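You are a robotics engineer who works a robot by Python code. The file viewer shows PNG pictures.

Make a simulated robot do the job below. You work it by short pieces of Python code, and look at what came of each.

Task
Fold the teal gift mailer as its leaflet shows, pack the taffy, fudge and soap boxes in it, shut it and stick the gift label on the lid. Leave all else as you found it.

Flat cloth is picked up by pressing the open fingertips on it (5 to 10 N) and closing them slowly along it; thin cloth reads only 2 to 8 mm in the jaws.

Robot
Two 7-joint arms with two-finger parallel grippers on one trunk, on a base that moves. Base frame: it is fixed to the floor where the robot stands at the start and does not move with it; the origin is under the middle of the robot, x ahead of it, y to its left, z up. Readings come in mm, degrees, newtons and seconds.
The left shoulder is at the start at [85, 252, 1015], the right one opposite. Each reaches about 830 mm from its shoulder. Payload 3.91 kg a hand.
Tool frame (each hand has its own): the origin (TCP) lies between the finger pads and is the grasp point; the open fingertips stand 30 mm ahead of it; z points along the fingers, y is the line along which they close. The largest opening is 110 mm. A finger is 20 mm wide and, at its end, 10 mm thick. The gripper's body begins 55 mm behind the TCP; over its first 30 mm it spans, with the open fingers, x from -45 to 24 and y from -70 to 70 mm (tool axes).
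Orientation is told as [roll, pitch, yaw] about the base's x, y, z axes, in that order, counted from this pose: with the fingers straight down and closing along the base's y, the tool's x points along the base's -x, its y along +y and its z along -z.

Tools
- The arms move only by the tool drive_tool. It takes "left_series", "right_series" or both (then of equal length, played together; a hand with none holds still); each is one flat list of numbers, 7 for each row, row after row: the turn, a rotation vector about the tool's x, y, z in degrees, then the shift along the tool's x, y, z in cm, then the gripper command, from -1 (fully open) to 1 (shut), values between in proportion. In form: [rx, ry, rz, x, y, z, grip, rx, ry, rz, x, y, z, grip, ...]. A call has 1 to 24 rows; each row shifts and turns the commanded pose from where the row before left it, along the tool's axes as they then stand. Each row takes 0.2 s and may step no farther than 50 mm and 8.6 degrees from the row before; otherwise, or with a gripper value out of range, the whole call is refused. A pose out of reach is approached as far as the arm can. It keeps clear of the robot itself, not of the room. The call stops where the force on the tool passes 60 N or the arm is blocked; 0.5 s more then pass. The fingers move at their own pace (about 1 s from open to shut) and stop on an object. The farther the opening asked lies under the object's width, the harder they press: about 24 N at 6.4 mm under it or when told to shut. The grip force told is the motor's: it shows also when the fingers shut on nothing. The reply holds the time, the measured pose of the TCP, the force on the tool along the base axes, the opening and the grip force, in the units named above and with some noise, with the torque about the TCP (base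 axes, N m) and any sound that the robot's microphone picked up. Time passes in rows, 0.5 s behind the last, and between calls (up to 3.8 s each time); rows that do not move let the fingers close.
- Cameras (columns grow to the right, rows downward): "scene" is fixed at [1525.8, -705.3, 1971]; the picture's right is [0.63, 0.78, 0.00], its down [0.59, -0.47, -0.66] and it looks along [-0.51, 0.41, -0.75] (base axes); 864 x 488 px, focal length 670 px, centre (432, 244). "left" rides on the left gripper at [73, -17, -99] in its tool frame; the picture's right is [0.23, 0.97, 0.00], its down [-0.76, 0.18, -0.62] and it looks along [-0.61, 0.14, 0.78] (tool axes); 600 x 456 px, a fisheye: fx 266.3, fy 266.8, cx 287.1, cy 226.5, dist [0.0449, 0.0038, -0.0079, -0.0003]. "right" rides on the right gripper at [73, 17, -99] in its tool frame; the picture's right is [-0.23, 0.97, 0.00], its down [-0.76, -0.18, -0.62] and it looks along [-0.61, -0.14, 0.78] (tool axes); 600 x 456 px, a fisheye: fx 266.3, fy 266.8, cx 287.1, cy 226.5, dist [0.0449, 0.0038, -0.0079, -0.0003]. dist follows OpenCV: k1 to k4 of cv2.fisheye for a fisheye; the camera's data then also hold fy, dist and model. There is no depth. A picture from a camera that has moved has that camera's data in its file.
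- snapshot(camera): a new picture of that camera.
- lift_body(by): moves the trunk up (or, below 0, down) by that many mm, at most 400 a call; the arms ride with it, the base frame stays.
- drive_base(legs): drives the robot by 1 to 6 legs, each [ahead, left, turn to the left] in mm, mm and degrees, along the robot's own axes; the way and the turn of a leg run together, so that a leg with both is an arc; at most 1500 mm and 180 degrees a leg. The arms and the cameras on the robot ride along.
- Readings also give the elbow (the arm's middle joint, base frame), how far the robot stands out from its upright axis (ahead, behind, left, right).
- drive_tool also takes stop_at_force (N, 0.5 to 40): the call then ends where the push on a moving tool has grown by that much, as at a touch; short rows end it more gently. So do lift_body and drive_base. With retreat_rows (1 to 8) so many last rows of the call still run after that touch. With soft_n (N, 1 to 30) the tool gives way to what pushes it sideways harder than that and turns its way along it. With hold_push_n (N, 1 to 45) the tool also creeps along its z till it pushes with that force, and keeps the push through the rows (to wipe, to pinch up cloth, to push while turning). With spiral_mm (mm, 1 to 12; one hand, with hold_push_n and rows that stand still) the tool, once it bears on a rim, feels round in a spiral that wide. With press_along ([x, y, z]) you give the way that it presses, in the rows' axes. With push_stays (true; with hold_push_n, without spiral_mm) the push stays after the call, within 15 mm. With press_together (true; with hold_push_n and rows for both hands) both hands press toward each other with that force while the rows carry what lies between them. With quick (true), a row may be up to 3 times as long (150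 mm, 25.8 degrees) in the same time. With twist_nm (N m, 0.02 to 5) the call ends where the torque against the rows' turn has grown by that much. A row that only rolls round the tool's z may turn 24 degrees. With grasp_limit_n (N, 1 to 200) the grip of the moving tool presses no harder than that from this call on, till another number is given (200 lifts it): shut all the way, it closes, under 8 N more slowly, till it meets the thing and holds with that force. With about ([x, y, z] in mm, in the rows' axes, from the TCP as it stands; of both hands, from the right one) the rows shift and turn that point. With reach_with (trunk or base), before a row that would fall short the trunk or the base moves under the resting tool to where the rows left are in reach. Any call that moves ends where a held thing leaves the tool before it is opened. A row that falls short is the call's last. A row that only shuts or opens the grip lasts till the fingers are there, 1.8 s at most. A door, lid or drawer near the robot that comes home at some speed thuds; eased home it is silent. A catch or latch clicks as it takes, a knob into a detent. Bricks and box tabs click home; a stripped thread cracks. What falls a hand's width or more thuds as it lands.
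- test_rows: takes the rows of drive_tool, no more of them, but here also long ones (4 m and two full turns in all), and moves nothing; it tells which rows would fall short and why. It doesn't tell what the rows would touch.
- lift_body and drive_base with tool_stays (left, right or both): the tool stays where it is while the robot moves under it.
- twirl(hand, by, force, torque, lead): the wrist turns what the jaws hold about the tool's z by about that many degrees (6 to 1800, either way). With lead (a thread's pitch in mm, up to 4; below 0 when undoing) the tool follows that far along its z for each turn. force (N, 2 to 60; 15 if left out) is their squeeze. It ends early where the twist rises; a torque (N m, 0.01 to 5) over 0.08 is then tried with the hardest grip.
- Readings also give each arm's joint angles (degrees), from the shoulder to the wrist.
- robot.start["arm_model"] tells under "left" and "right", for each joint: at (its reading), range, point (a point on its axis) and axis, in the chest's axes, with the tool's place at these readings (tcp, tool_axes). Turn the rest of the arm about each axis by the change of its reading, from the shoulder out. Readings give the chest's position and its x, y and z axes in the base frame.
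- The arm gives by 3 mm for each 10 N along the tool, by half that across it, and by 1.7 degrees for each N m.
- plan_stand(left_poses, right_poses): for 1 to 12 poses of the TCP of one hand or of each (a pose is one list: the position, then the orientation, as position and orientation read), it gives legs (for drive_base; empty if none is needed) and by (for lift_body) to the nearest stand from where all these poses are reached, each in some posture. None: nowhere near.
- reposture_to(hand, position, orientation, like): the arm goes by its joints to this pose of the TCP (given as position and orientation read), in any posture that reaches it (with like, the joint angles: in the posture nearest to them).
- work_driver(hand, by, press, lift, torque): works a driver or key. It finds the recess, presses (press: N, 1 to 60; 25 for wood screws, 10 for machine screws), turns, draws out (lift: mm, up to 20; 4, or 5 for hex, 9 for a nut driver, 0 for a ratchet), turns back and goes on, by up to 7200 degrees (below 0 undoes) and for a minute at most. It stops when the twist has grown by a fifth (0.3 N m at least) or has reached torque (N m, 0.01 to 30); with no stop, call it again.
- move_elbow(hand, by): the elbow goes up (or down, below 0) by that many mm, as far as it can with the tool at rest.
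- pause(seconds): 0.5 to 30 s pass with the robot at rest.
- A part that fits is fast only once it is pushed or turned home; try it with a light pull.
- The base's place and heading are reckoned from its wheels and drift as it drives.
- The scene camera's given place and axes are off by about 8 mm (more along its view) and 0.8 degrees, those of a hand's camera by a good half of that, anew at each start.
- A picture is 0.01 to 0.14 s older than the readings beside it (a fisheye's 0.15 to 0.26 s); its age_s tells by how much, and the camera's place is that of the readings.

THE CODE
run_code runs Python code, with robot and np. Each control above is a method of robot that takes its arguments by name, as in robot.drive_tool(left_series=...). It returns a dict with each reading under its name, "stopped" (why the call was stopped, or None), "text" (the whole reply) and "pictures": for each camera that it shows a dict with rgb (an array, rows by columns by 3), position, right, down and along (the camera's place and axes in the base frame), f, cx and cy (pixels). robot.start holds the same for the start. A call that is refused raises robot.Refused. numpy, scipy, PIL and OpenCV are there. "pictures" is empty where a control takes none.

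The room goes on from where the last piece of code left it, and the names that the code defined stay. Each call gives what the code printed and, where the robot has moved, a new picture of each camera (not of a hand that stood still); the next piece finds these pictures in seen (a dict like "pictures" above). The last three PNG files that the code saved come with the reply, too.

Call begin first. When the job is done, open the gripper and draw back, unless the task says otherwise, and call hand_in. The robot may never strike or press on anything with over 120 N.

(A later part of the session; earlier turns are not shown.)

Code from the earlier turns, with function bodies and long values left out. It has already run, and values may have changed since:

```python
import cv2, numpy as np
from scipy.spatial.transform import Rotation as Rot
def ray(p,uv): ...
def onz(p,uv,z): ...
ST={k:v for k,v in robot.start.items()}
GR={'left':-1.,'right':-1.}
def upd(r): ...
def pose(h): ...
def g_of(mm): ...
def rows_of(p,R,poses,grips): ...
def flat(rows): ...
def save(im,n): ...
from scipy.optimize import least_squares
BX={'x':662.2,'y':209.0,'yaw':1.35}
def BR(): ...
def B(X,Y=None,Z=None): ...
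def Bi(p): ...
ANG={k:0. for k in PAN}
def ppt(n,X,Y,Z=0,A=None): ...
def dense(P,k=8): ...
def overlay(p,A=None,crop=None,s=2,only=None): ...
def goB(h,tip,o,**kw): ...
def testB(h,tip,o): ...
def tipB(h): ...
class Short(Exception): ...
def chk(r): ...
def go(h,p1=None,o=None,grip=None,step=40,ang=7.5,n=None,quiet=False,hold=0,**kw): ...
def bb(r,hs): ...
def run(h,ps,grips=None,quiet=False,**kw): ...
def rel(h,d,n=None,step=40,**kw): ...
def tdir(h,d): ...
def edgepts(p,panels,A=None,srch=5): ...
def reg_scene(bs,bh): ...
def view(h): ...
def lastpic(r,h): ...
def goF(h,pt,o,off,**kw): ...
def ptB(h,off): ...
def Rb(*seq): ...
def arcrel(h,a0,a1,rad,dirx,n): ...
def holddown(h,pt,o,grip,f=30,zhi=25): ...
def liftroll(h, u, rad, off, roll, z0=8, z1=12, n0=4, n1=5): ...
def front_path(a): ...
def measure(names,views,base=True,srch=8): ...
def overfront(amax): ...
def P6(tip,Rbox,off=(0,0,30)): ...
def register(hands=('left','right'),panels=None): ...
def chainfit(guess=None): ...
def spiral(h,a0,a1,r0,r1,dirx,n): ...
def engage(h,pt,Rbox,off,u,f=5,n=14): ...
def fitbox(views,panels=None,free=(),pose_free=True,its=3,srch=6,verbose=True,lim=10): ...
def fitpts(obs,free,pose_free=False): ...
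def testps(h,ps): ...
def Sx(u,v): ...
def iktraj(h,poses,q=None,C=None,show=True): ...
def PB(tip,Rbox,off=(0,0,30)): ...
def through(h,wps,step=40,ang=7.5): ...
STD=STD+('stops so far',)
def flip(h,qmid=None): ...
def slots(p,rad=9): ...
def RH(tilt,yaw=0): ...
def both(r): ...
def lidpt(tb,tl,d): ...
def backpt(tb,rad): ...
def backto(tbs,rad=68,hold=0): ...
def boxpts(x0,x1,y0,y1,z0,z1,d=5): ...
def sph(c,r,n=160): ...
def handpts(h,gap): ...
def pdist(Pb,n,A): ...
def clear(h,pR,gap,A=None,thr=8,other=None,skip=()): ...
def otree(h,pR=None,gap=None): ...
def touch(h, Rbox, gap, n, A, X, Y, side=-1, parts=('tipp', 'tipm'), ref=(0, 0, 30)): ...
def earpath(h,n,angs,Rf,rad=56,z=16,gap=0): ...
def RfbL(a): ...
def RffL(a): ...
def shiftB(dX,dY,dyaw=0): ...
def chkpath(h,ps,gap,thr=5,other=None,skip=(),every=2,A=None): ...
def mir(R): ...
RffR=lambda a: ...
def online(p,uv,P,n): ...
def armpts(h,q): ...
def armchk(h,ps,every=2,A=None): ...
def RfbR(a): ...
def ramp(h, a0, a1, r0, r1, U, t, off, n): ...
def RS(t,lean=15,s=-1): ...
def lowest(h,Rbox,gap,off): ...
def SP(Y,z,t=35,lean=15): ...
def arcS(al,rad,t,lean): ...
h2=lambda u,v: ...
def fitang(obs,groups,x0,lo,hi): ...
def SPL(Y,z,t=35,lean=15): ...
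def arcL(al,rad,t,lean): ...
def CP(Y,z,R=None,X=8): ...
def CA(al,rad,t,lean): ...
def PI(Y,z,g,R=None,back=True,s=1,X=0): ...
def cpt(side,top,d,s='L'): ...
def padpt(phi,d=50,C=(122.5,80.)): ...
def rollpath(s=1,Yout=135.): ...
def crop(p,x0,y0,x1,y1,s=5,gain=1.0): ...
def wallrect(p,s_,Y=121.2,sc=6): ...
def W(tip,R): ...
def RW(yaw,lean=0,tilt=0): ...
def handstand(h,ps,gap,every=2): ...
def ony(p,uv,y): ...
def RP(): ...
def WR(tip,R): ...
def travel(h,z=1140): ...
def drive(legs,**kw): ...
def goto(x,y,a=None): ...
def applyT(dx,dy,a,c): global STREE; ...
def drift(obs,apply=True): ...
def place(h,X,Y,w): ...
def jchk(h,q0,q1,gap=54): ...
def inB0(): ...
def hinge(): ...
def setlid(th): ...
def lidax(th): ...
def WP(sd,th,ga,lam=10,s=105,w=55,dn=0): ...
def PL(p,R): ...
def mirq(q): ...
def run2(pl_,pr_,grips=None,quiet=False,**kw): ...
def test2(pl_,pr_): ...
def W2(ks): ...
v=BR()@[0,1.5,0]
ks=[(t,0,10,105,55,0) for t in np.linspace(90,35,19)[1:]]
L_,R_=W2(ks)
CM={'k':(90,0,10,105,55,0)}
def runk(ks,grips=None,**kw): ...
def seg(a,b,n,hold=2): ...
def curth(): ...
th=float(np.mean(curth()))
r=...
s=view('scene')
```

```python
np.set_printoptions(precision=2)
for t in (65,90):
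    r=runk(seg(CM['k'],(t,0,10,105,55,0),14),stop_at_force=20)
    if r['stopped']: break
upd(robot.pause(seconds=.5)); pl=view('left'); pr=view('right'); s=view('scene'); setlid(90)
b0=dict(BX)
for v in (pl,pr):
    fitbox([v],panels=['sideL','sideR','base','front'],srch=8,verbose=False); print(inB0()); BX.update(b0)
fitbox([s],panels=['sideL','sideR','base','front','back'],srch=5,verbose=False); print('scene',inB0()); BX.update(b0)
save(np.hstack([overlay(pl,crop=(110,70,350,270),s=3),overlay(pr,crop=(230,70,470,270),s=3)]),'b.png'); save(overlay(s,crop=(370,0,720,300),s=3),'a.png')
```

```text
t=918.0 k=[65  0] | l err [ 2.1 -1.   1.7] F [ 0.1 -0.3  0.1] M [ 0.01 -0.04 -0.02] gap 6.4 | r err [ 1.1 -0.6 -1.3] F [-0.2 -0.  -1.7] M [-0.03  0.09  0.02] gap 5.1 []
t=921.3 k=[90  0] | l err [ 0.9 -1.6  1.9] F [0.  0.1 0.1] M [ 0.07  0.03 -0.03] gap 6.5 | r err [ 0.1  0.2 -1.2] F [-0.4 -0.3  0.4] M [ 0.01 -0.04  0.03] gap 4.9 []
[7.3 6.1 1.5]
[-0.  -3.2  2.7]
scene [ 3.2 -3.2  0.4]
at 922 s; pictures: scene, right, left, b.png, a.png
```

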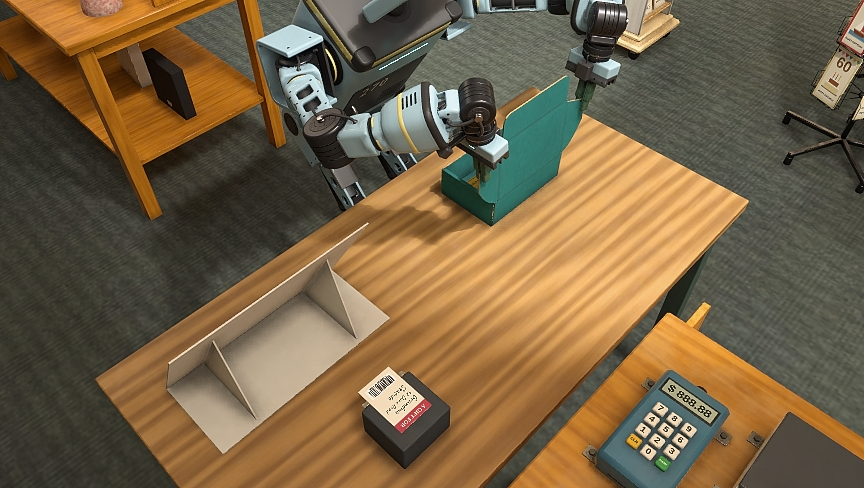

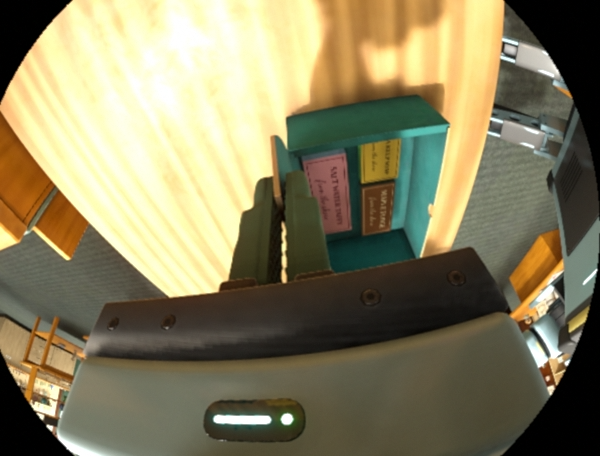

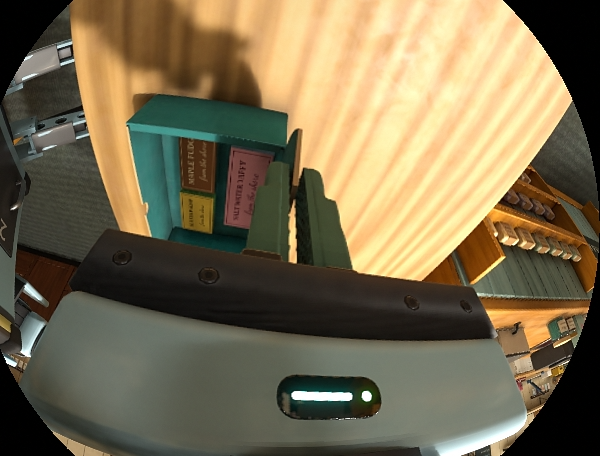

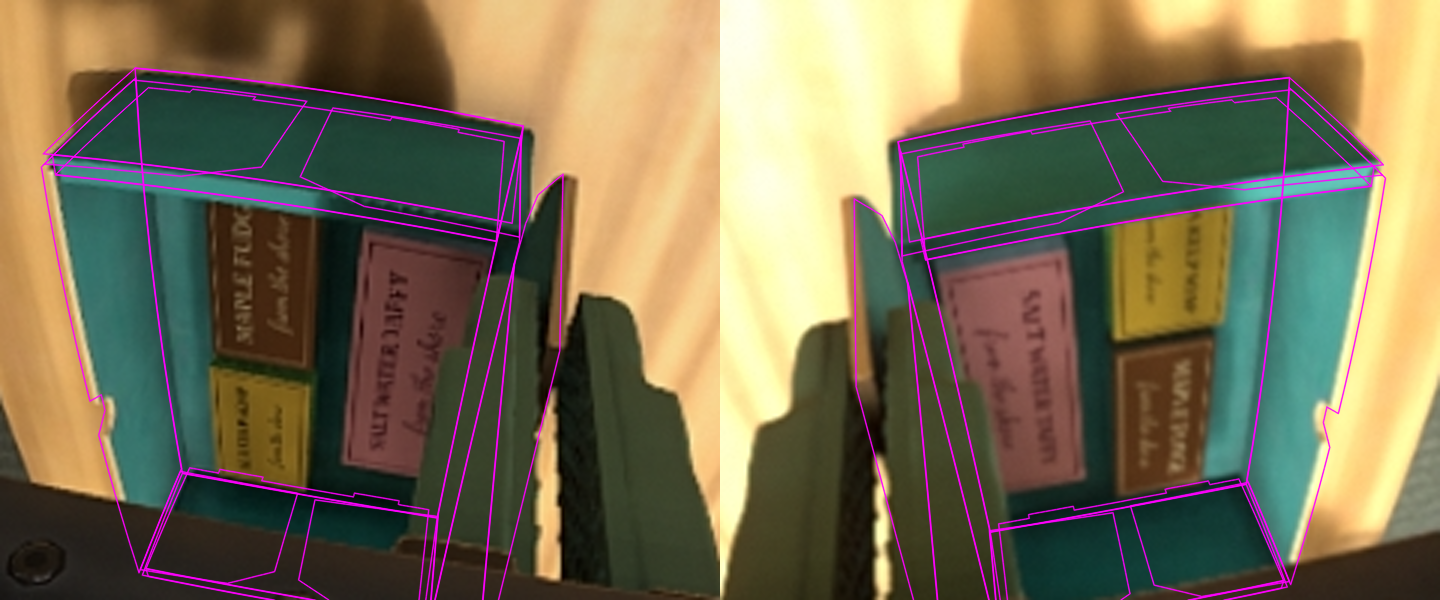

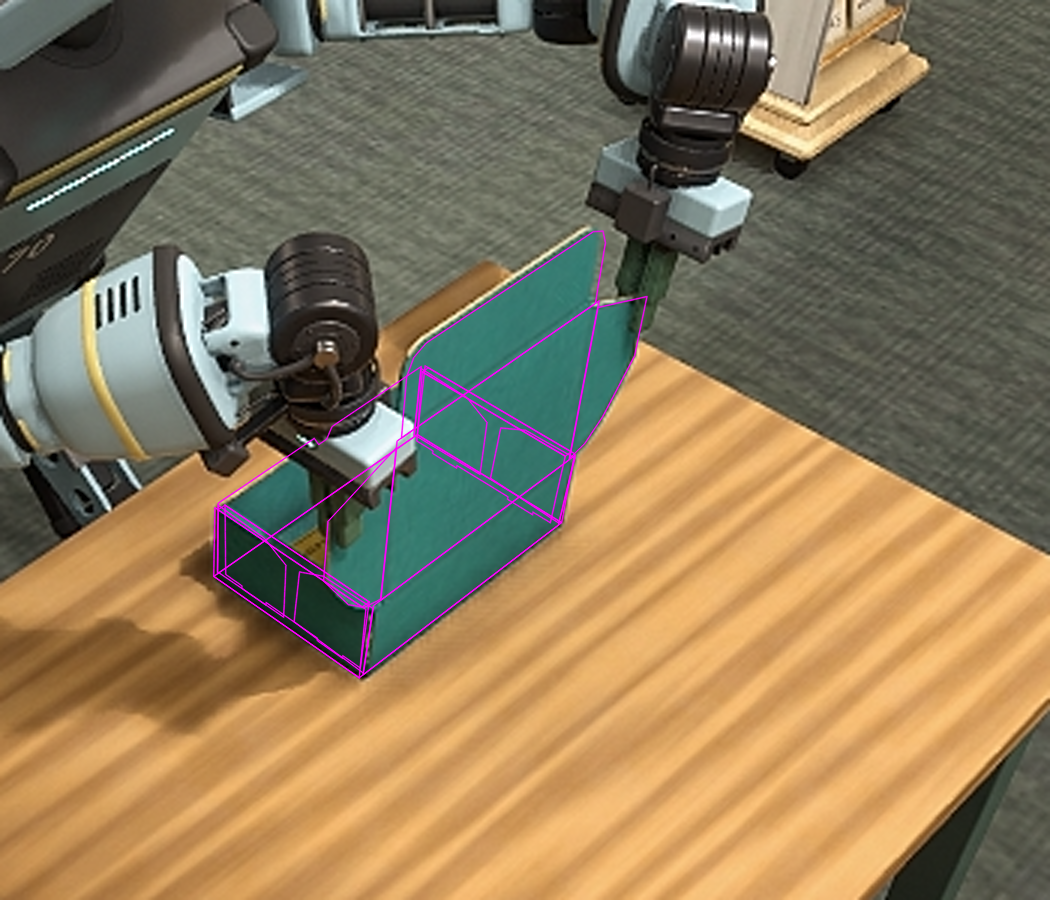

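```python
L_,R_=W2([(93,g,10,105,55,0) for g in range(0,101,10)]+[(t,98,10,105,55,0) for t in range(85,50,-5)]); print(test2(L_,R_))
for g in (30,60):
    r=runk(seg(CM['k'],(93,g,10,105,55,0),14),stop_at_force=20)
    if r['stopped']: break
setlid(90); ANG.update(wingL=CM['k'][1],wingR=CM['k'][1]); upd(robot.pause(seconds=.5)); pl=view('left'); pr=view('right'); s=view('scene')
save(np.hstack([overlay(pl,crop=(110,20,450,270),s=2),overlay(pr,crop=(130,20,470,270),s=2)]),'b.png'); save(overlay(s,crop=(370,0,720,300),s=3),'a.png')
```

```text
every row is in reach
t=925.2 k=[93 30] | l err [ 0.2 -0.3  1.3] F [0.3 3.4 0. ] M [ 0.11 -0.04 -0.02] gap 5.9 | r err [-0.5 -0.7 -3. ] F [-0.1 -3.4  0.4] M [-0.04 -0.02  0.06] gap 6.1 []
t=926.8 k=[93 60] | l err [14.8 17.3  0.3] F [ 0.3  2.2 -0.9] M [ 0.05 -0.01 -0.04] gap 5.8 | r err [ 13.8 -19.6  -2.1] F [ 0.8 -2.8  0.3] M [-0.02 -0.02  0.03] gap 6.0 ['stopped in row 6 (left hand): the held thing left the tool; the commanded pose is now the measured one']
at 927 s; pictures: scene, right, left, b.png, a.png
```

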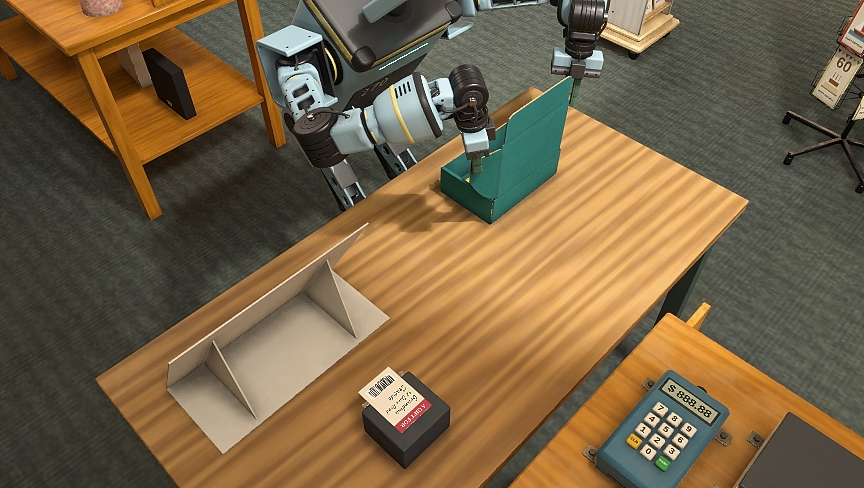

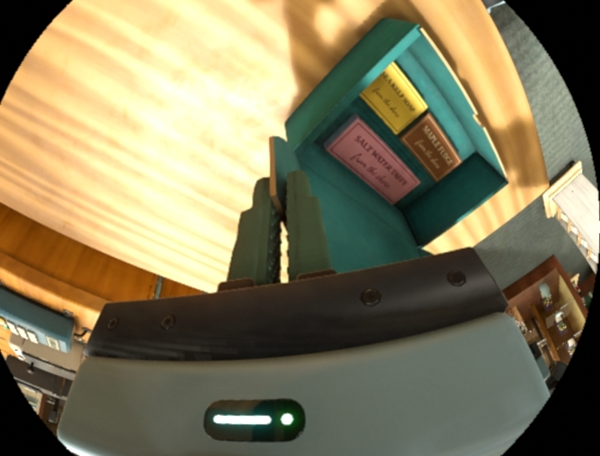

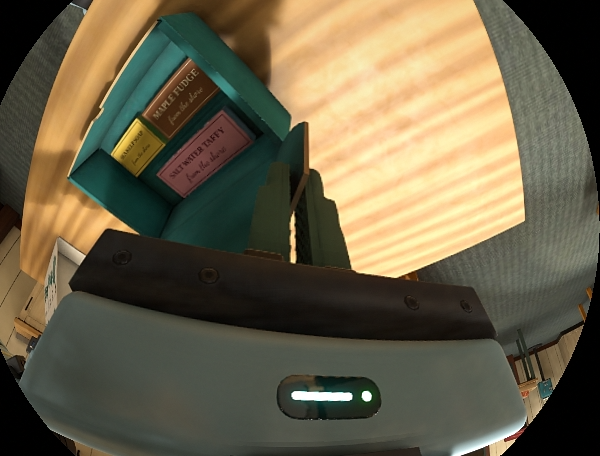

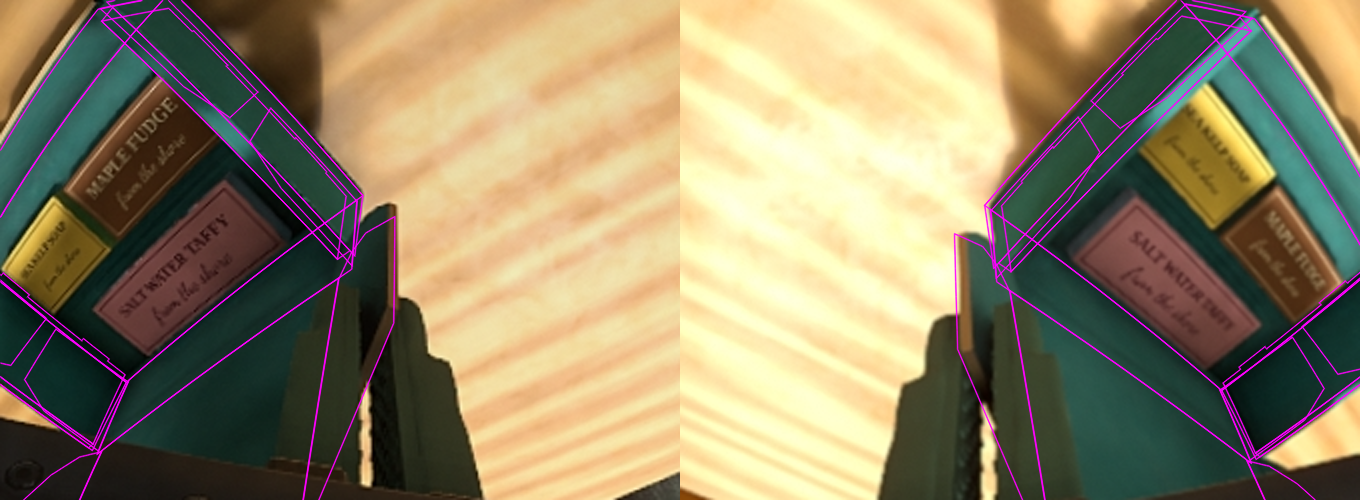

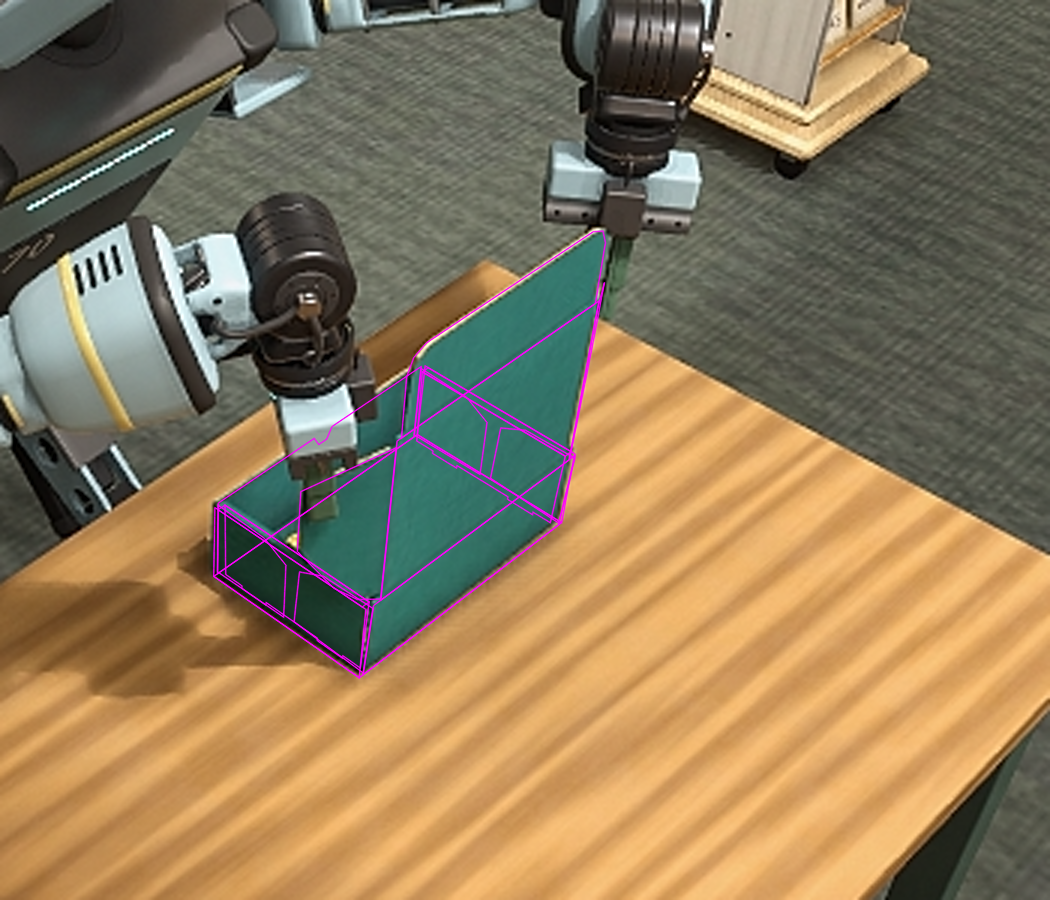

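```python
def sync():
    k=list(CM['k'])
    def f(x):
        out=[]
        for h,sd in(('left',1),('right',-1)):
            p,R=pose(h); q,Q=WP(sd,x[0],x[1],*k[2:]); out+=list((p-q)*.3)+list(np.degrees(Rot.from_matrix(R@Q.T).as_rotvec()))
        return out
    x=least_squares(f,k[:2]).x; CM['k']=(float(x[0]),float(x[1]),*k[2:]); print('sync',x.round(1))
def tok(k,rate=2.2):
    for i in range(5):
        n=int(max(2,np.ceil(np.abs(np.array(k[:2])-CM['k'][:2]).max()/rate)))
        r=runk(seg(CM['k'],k,min(n,22)),stop_at_force=20)
        if not r['stopped']: return True
        sync()
        if 'left the tool' not in r['stopped']: return False
    return False
sync()
ok=tok((93,70,10,105,55,0)) and tok((91,97,10,105,55,0))
setlid(90); ANG.update(wingL=CM['k'][1],wingR=CM['k'][1]); upd(robot.pause(seconds=.5)); pl=view('left'); pr=view('right'); s=view('scene')
save(np.hstack([overlay(pl,crop=(60,20,400,270),s=2),overlay(pr,crop=(180,20,520,270),s=2)]),'b.png'); save(overlay(s,crop=(370,0,720,300),s=3),'a.png')
save(np.hstack([crop(pl,220,60,360,220,5,1.6),crop(pr,220,60,360,220,5,1.6)]),'c.png')
```

```text
sync [92.8 38. ]
t=928.7 k=[93 70] | l err [16.1 22.9 -0.3] F [1.1 2.4 0.2] M [ 0.04 -0.01 -0.04] gap 5.9 | r err [ 14.9 -24.   -2.6] F [-0.1 -3.2  0.1] M [-0.04 -0.01  0.05] gap 5.9 ['stopped in row 5 (right hand): the held thing left the tool; the commanded pose is now the measured one']
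sync [93.  44.7]
t=930.1 k=[93 70] | l err [10.2 16.7  0.1] F [0.3 1.5 0.6] M [ 0.02 -0.01 -0.04] gap 5.5 | r err [  8.9 -18.3  -3.2] F [-0.6 -0.8 -0.8] M [-0.01 -0.01  0.02] gap 5.4 ['stopped in row 5 (right hand): the held thing left the tool; the commanded pose is now the measured one']
sync [92.8 52. ]
t=932.5 k=[93 70] | l err [2.3 1.7 0.1] F [-0.   2.8  0.3] M [-0.01  0.01 -0.01] gap 5.2 | r err [ 1.1 -0.7 -2.8] F [-0.4 -2.2  0.9] M [-0.06  0.03  0.03] gap 4.9 []
t=935.7 k=[91 97] | l err [1.8 1.  0.6] F [ 0.7  1.5 -0.2] M [-0.01 -0.01  0.03] gap 5.1 | r err [ 0.8 -1.2 -3.2] F [-0.7 -1.3 -0.5] M [-0.02 -0.02  0.  ] gap 4.8 []
at 936 s; pictures: scene, right, left, b.png, a.png, c.png
```

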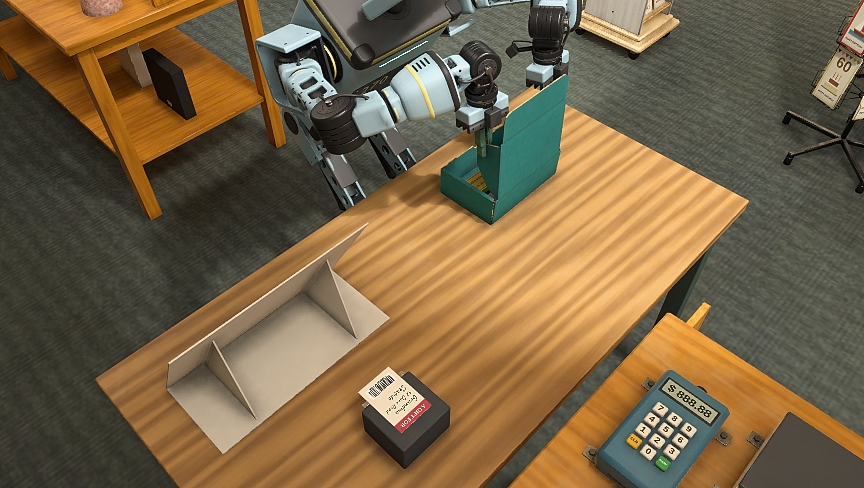

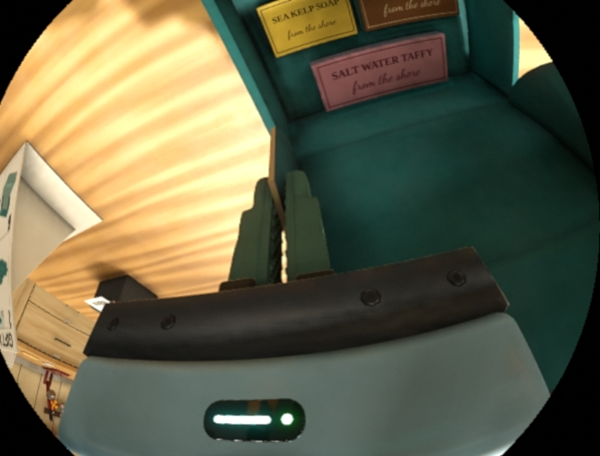

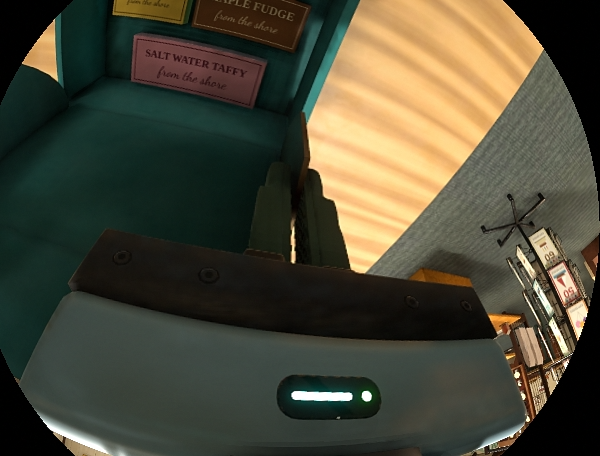

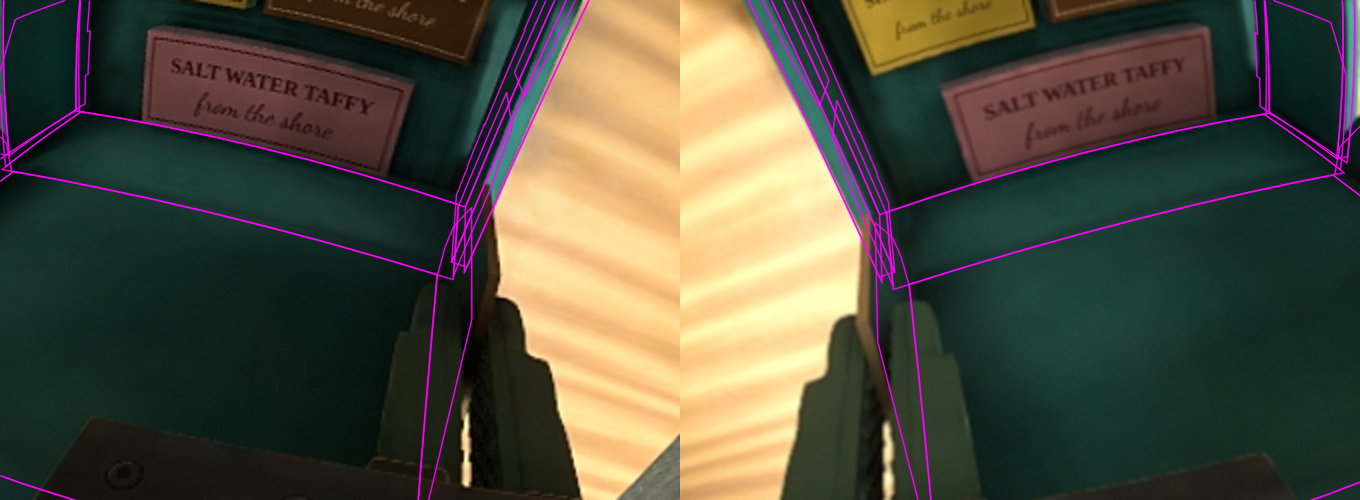

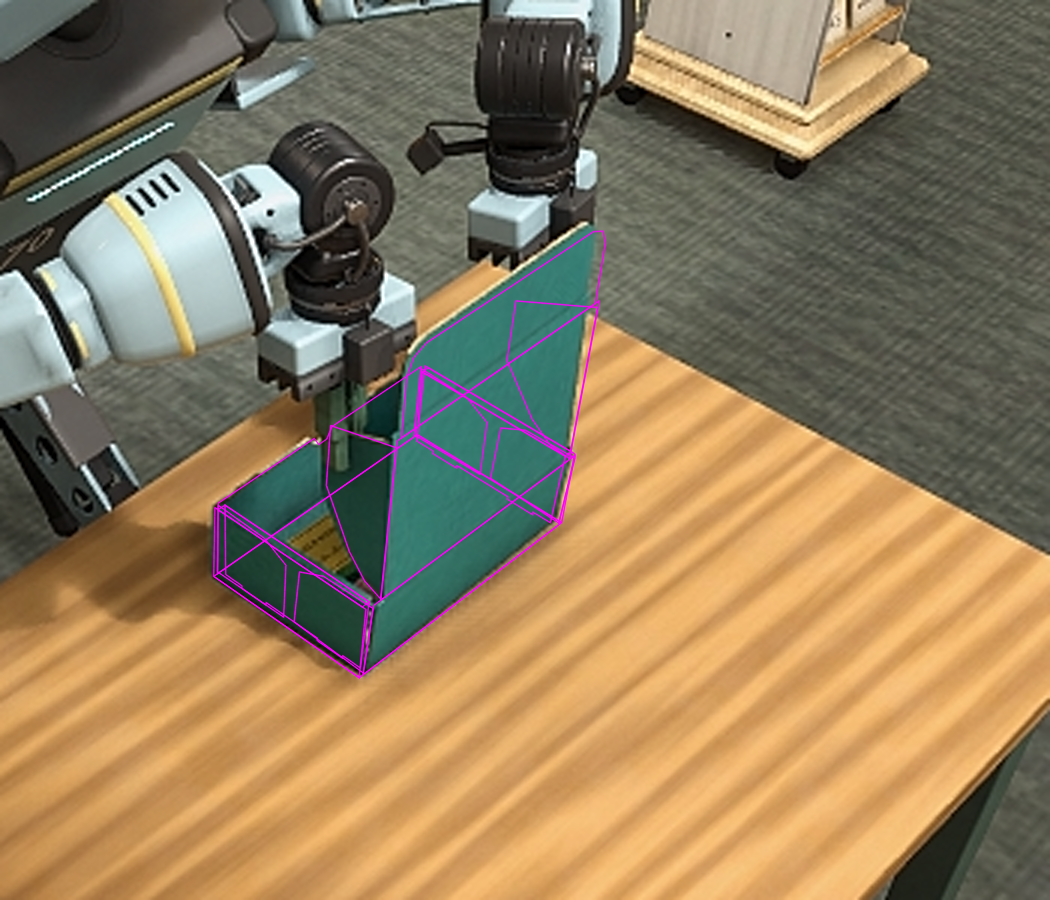

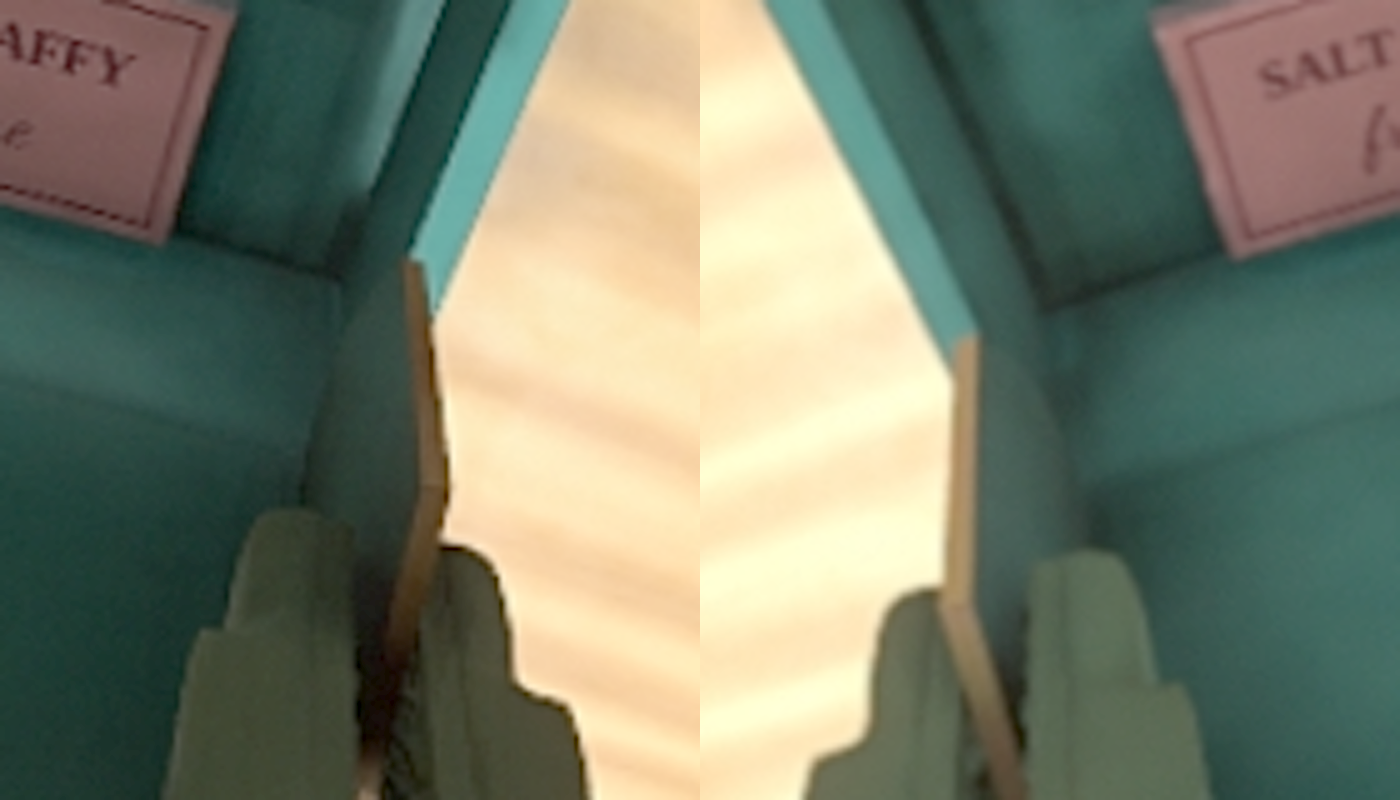

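```python
A1=dict(ANG); b0=dict(BX)
c5=lambda u,v,x0,y0:((u+.5)/5-.5+x0,(v+.5)/5-.5+y0)
obs=[('wingL',232,188.2,pl,c5(413,261,220,60)),('wingL',291,188.2,pl,c5(433,487,220,60)),('wingR',232,-188.2,pr,c5(266,337,220,60)),('wingR',291,-188.2,pr,c5(258,603,220,60))]
fitang(obs,[['lid'],['wingL'],['wingR']],[ANG['lid'],92,92],[-20,70,70],[20,110,110]); print(180-ANG['back']-ANG['lid'])
for n,X,Y,p,uv in obs:
    o,d=ray(p,uv); P=B(ppt(n,X,Y)); print(n,X,Bi(o+d*((P-o)@d)).round(1))
print('spine edges L',[Bi(onz(pl,c5(*uv,220,60),882.5)).round(1) for uv in((515,3),(572,3),(412,250),(440,305))])
print('spine edges R',[Bi(onz(pr,c5(u-700,v,220,60),882.5)).round(1) for u,v in((800,3),(765,3),(976,325),(950,368))])
```

```text
fit {'lid': np.float64(5.6), 'wingL': np.float64(94.9), 'wingR': np.float64(96.0)} res [[-1.1, 5.3], [-0.1, 7.4], [0.3, -2.9], [-1.0, -5.2]]
86.98725213606569
wingL 232 [  8.8 111.2 145.4]
wingL 291 [  6.3 110.7 203.8]
wingR 232 [  13.7 -111.2  147.5]
wingR 291 [  11.  -110.7  207. ]
spine edges L [array([-16.2, 120.6,  82.5]), array([-19.8, 129. ,  82.5]), array([ 30.9, 121.3,  82.5]), array([ 39.1, 129.9,  82.5])]
spine edges R [array([ -23.1, -125.1,   82.5]), array([ -25.3, -130.2,   82.5]), array([  41.3, -120.6,   82.5]), array([  47.6, -128.1,   82.5])]
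at 936 s; pictures: none, as the robot has not moved
```

```python
ok=tok((78,97,10,105,55,0),1.6) and tok((66,97,10,105,55,0),1.6) and tok((53,96,10,105,55,0),1.6)
setlid(CM['k'][0]-2); ANG.update(wingL=94,wingR=94); upd(robot.pause(seconds=.5)); pl=view('left'); pr=view('right'); s=view('scene')
save(overlay(s,crop=(370,0,720,300),s=3),'a.png')
save(np.hstack([crop(pl,180,20,400,240,3,1.6),crop(pr,180,20,400,240,3,1.6)]),'c.png')
```

```text
t=938.8 k=[78 97] | l err [0.5 0.6 1.2] F [-0.3  1.2  0.4] M [ 0.02 -0.02 -0.03] gap 5.0 | r err [ 0.9 -1.2 -1.2] F [ 0.2 -1.1  0.2] M [-0.    0.04  0.01] gap 4.6 []
t=941.2 k=[66 97] | l err [1.9 0.3 1.5] F [0.2 0.6 0.9] M [ 0.    0.   -0.01] gap 5.0 | r err [ 0.6 -0.6  0.5] F [ 0.2 -0.7  0.2] M [-0.01 -0.02  0.07] gap 4.6 []
t=943.8 k=[53 96] | l err [2.  0.7 1.1] F [ 0.2 -0.3  0.1] M [0.02 0.01 0.  ] gap 4.5 | r err [-0.7  0.  -2.2] F [-0.1  0.   0.2] M [-0.01 -0.02  0.01] gap 4.8 []
at 944 s; pictures: scene, right, left, a.png, c.png
```

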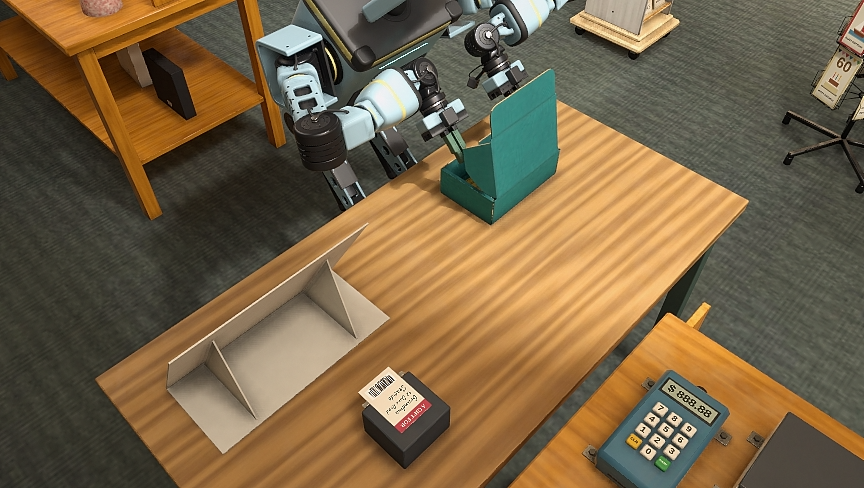

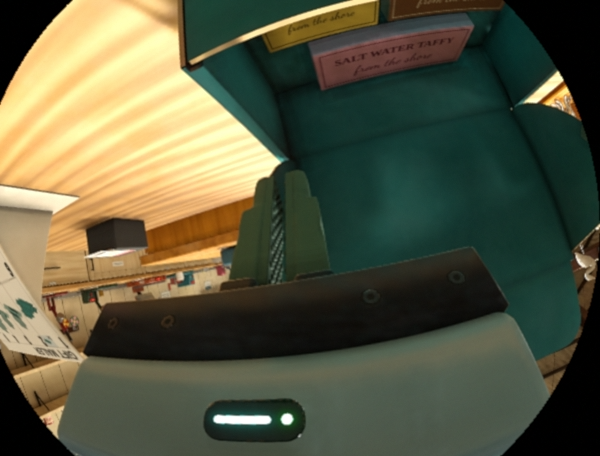

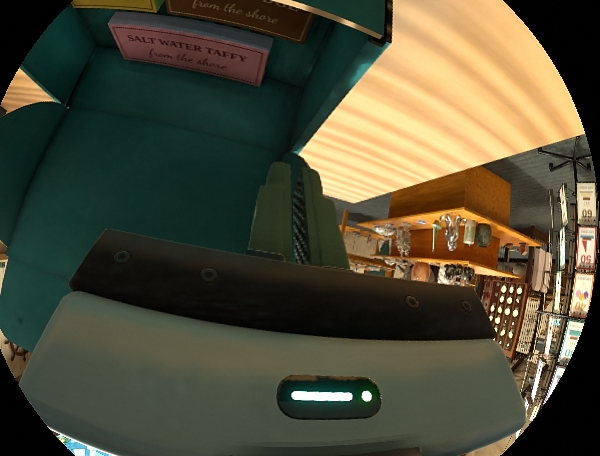

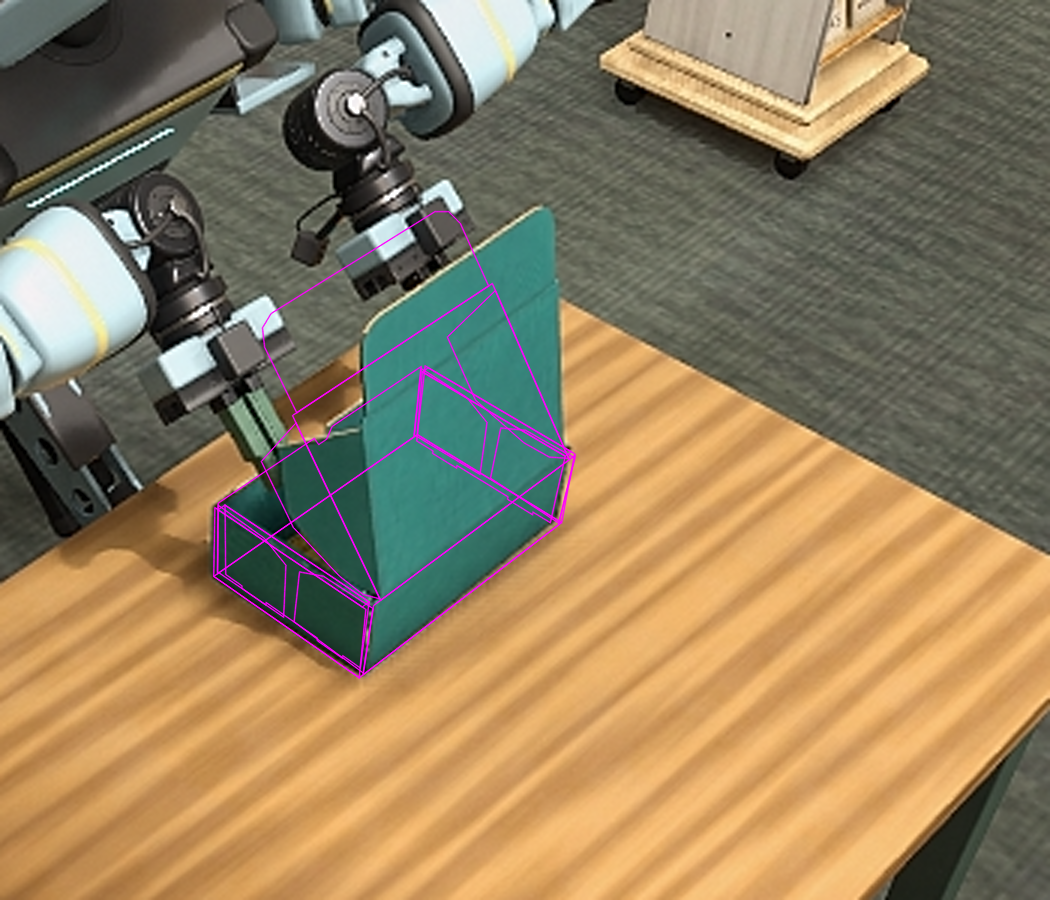

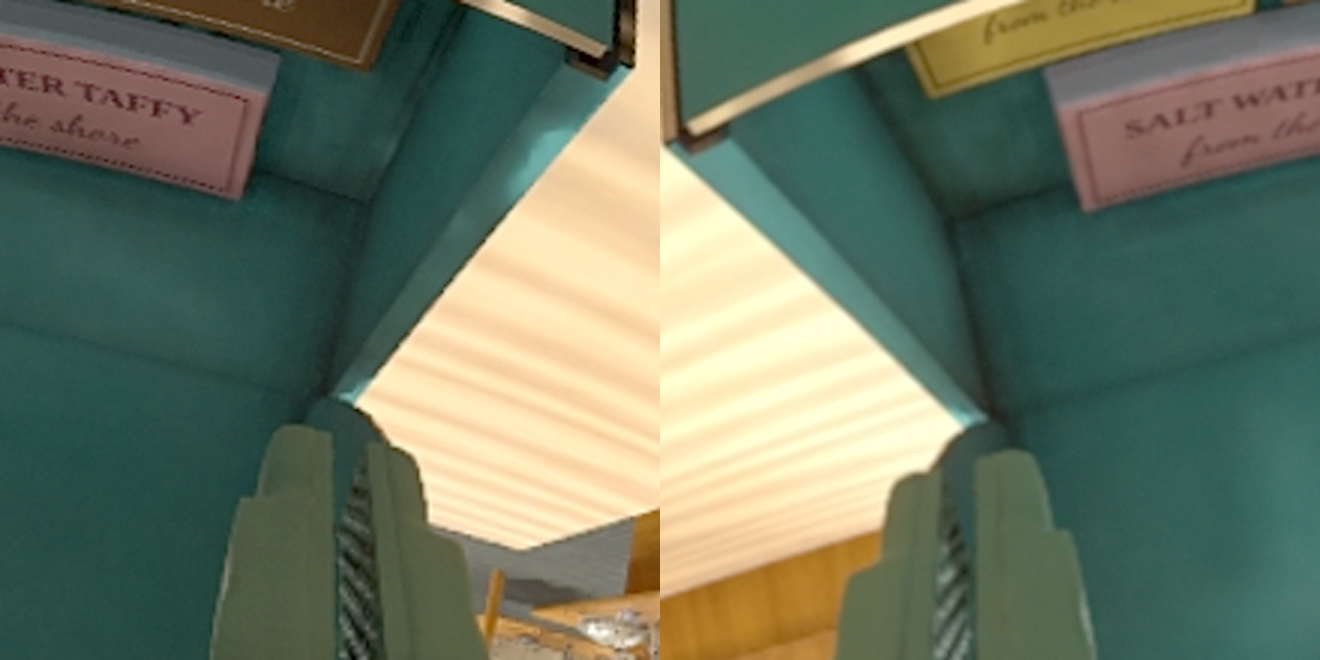

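```python
setlid(75); ANG.update(wingL=72,wingR=72); b0=dict(BX)
fitbox([s],panels=['sideL','sideR','base','front','back'],srch=5,verbose=False); print('scene',inB0())
fitbox([s,pl,pr],panels=['lid','tuck','wingL','wingR','back'],free=['back','lid','wingL','wingR'],pose_free=False,srch=9,lim=12); print(hinge(),180-ANG['back']-ANG['lid'])
save(np.hstack([crop(s,430,120,530,230,7,1.5),overlay(s,crop=(430,120,530,230),s=7)]),'a.png')
save(np.hstack([overlay(pl,crop=(0,0,420,380),s=2),overlay(pr,crop=(180,0,600,380),s=2)]),'b.png')
save(np.hstack([crop(pl,0,60,110,160,7,1.8),crop(pr,480,60,590,160,7,1.8)]),'c.png')
```

```text
scene [-2.4 -1.8  1.6]
fit {'x': 613.6, 'y': 217.85, 'yaw': 10.19} {'back': 87.5, 'lid': 14.5, 'wingL': 38.3, 'wingR': 74.5} n [105, 0, 0] med 0.12
[85.72  0.   81.67] 77.99379017351889
at 944 s; pictures: a.png, b.png, c.png
```

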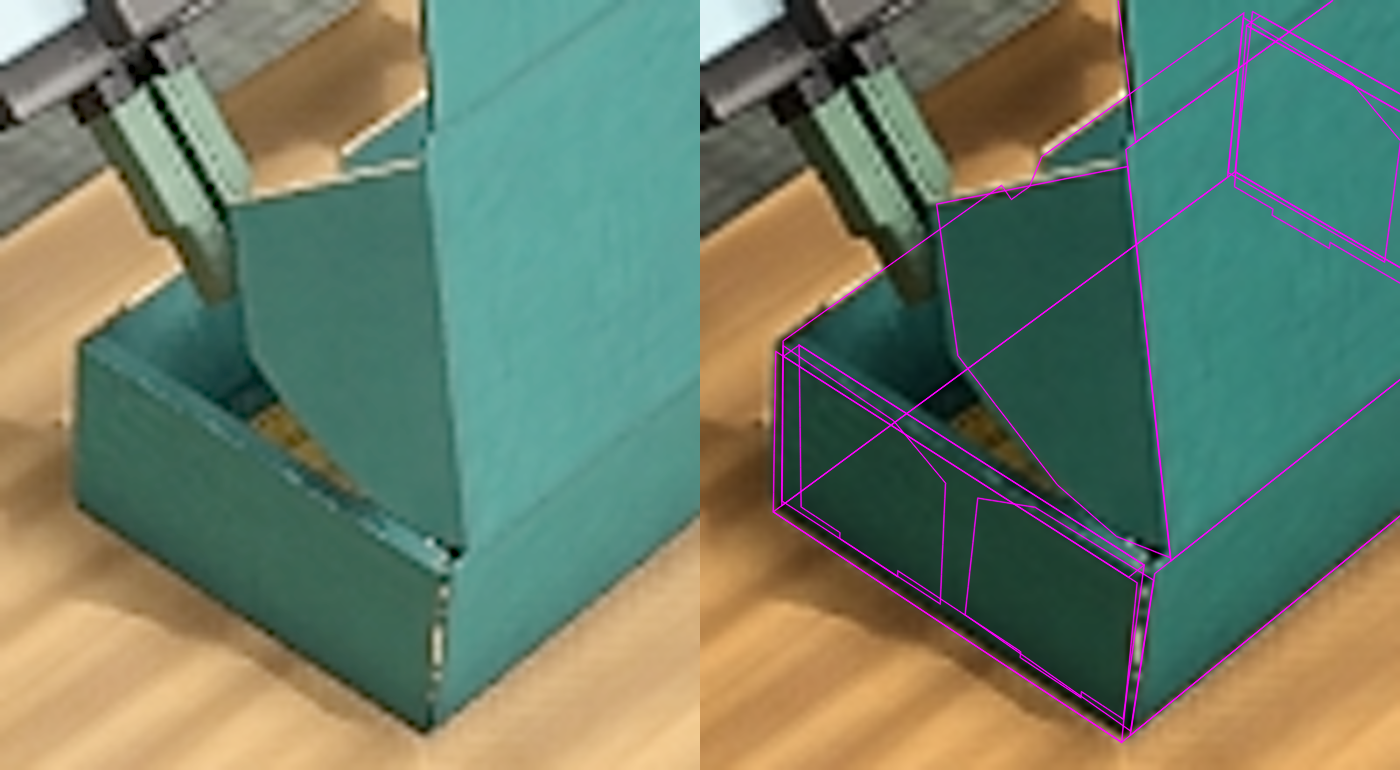

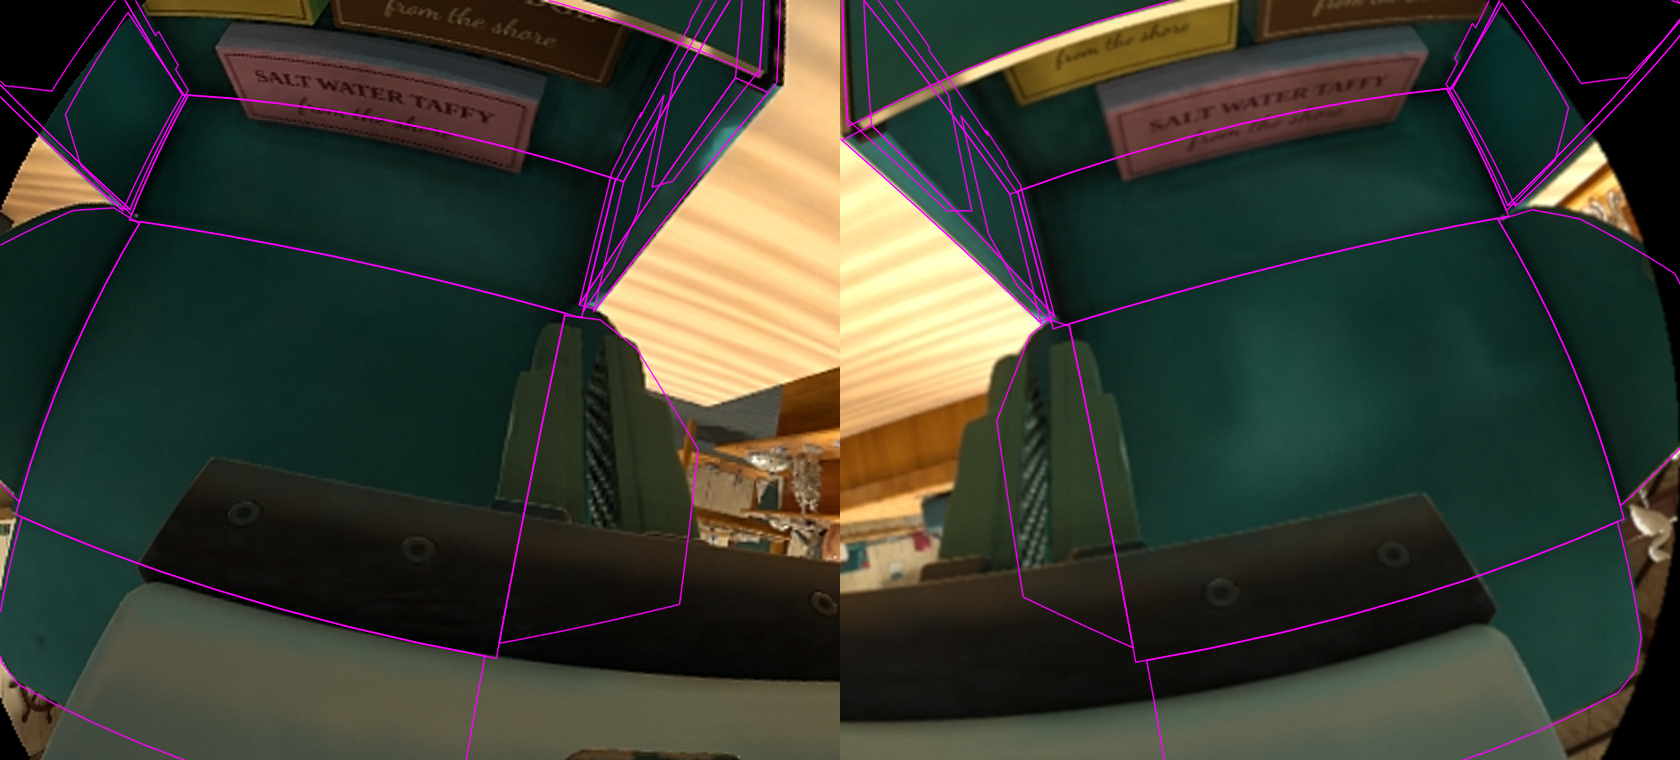

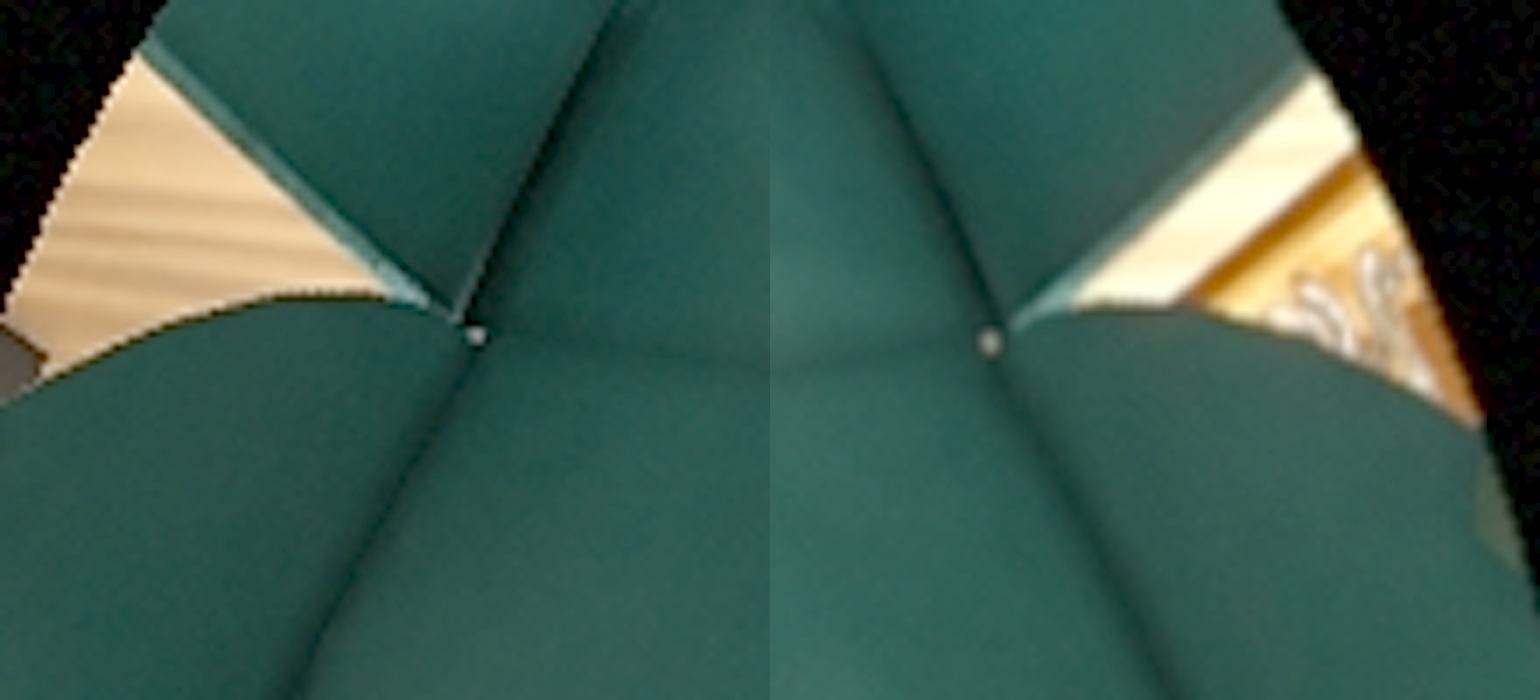

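```python
ANG.update(wingL=74,wingR=74.5); setlid(78)
def go2(wl,wr,grip,step=8,ang=3,**kw):
    a=through('left',wl,step=step,ang=ang); b=through('right',wr,step=step,ang=ang)
    n=max(len(a),len(b)); a+=[a[-1]]*(n-len(a)); b+=[b[-1]]*(n-len(b))
    return a,b
ks=[(60,85,10,105,80,0),(78,74,10,100,100,0)]
a,b=go2(*W2(ks),30)
print(chkpath('left',a,30,thr=10),chkpath('right',b,30,thr=10),test2(a,b))
r=run2(a,b,30,stop_at_force=6)
upd(robot.pause(seconds=.5)); pl=view('left'); pr=view('right'); s=view('scene')
save(np.hstack([overlay(pl,crop=(130,0,430,270),s=2),overlay(pr,crop=(150,0,450,270),s=2)]),'b.png')
save(np.hstack([crop(pl,220,80,360,220,5,1.6),crop(pr,220,80,360,220,5,1.6)]),'c.png')
```

```text
{} {} every row is in reach
t=947.5 | L tipB=[-29.63 146.28 159.02] o=[  3.6  -21.4  -16.99] F=[0.5, 0.4, 0.4] M=[-0.03, -0.01, 0.02] gap=29.6 gf=0.0 | R tipB=[ -27.46 -145.71  160.12] o=[ -3.4  -21.4   16.81] F=[0.9, 0.1, -0.5] M=[-0.01, 0.01, 0.0] gap=29.3 gf=0.1
   chest [166.5, 148.7, 1050.1] elbows [352.6, 635.7, 1151.1] [502.0, -260.6, 1117.2]
   Fbox [0.6 0.3 0.4] [ 0.9 -0.1 -0.5]
at 948 s; pictures: scene, right, left, b.png, c.png
```

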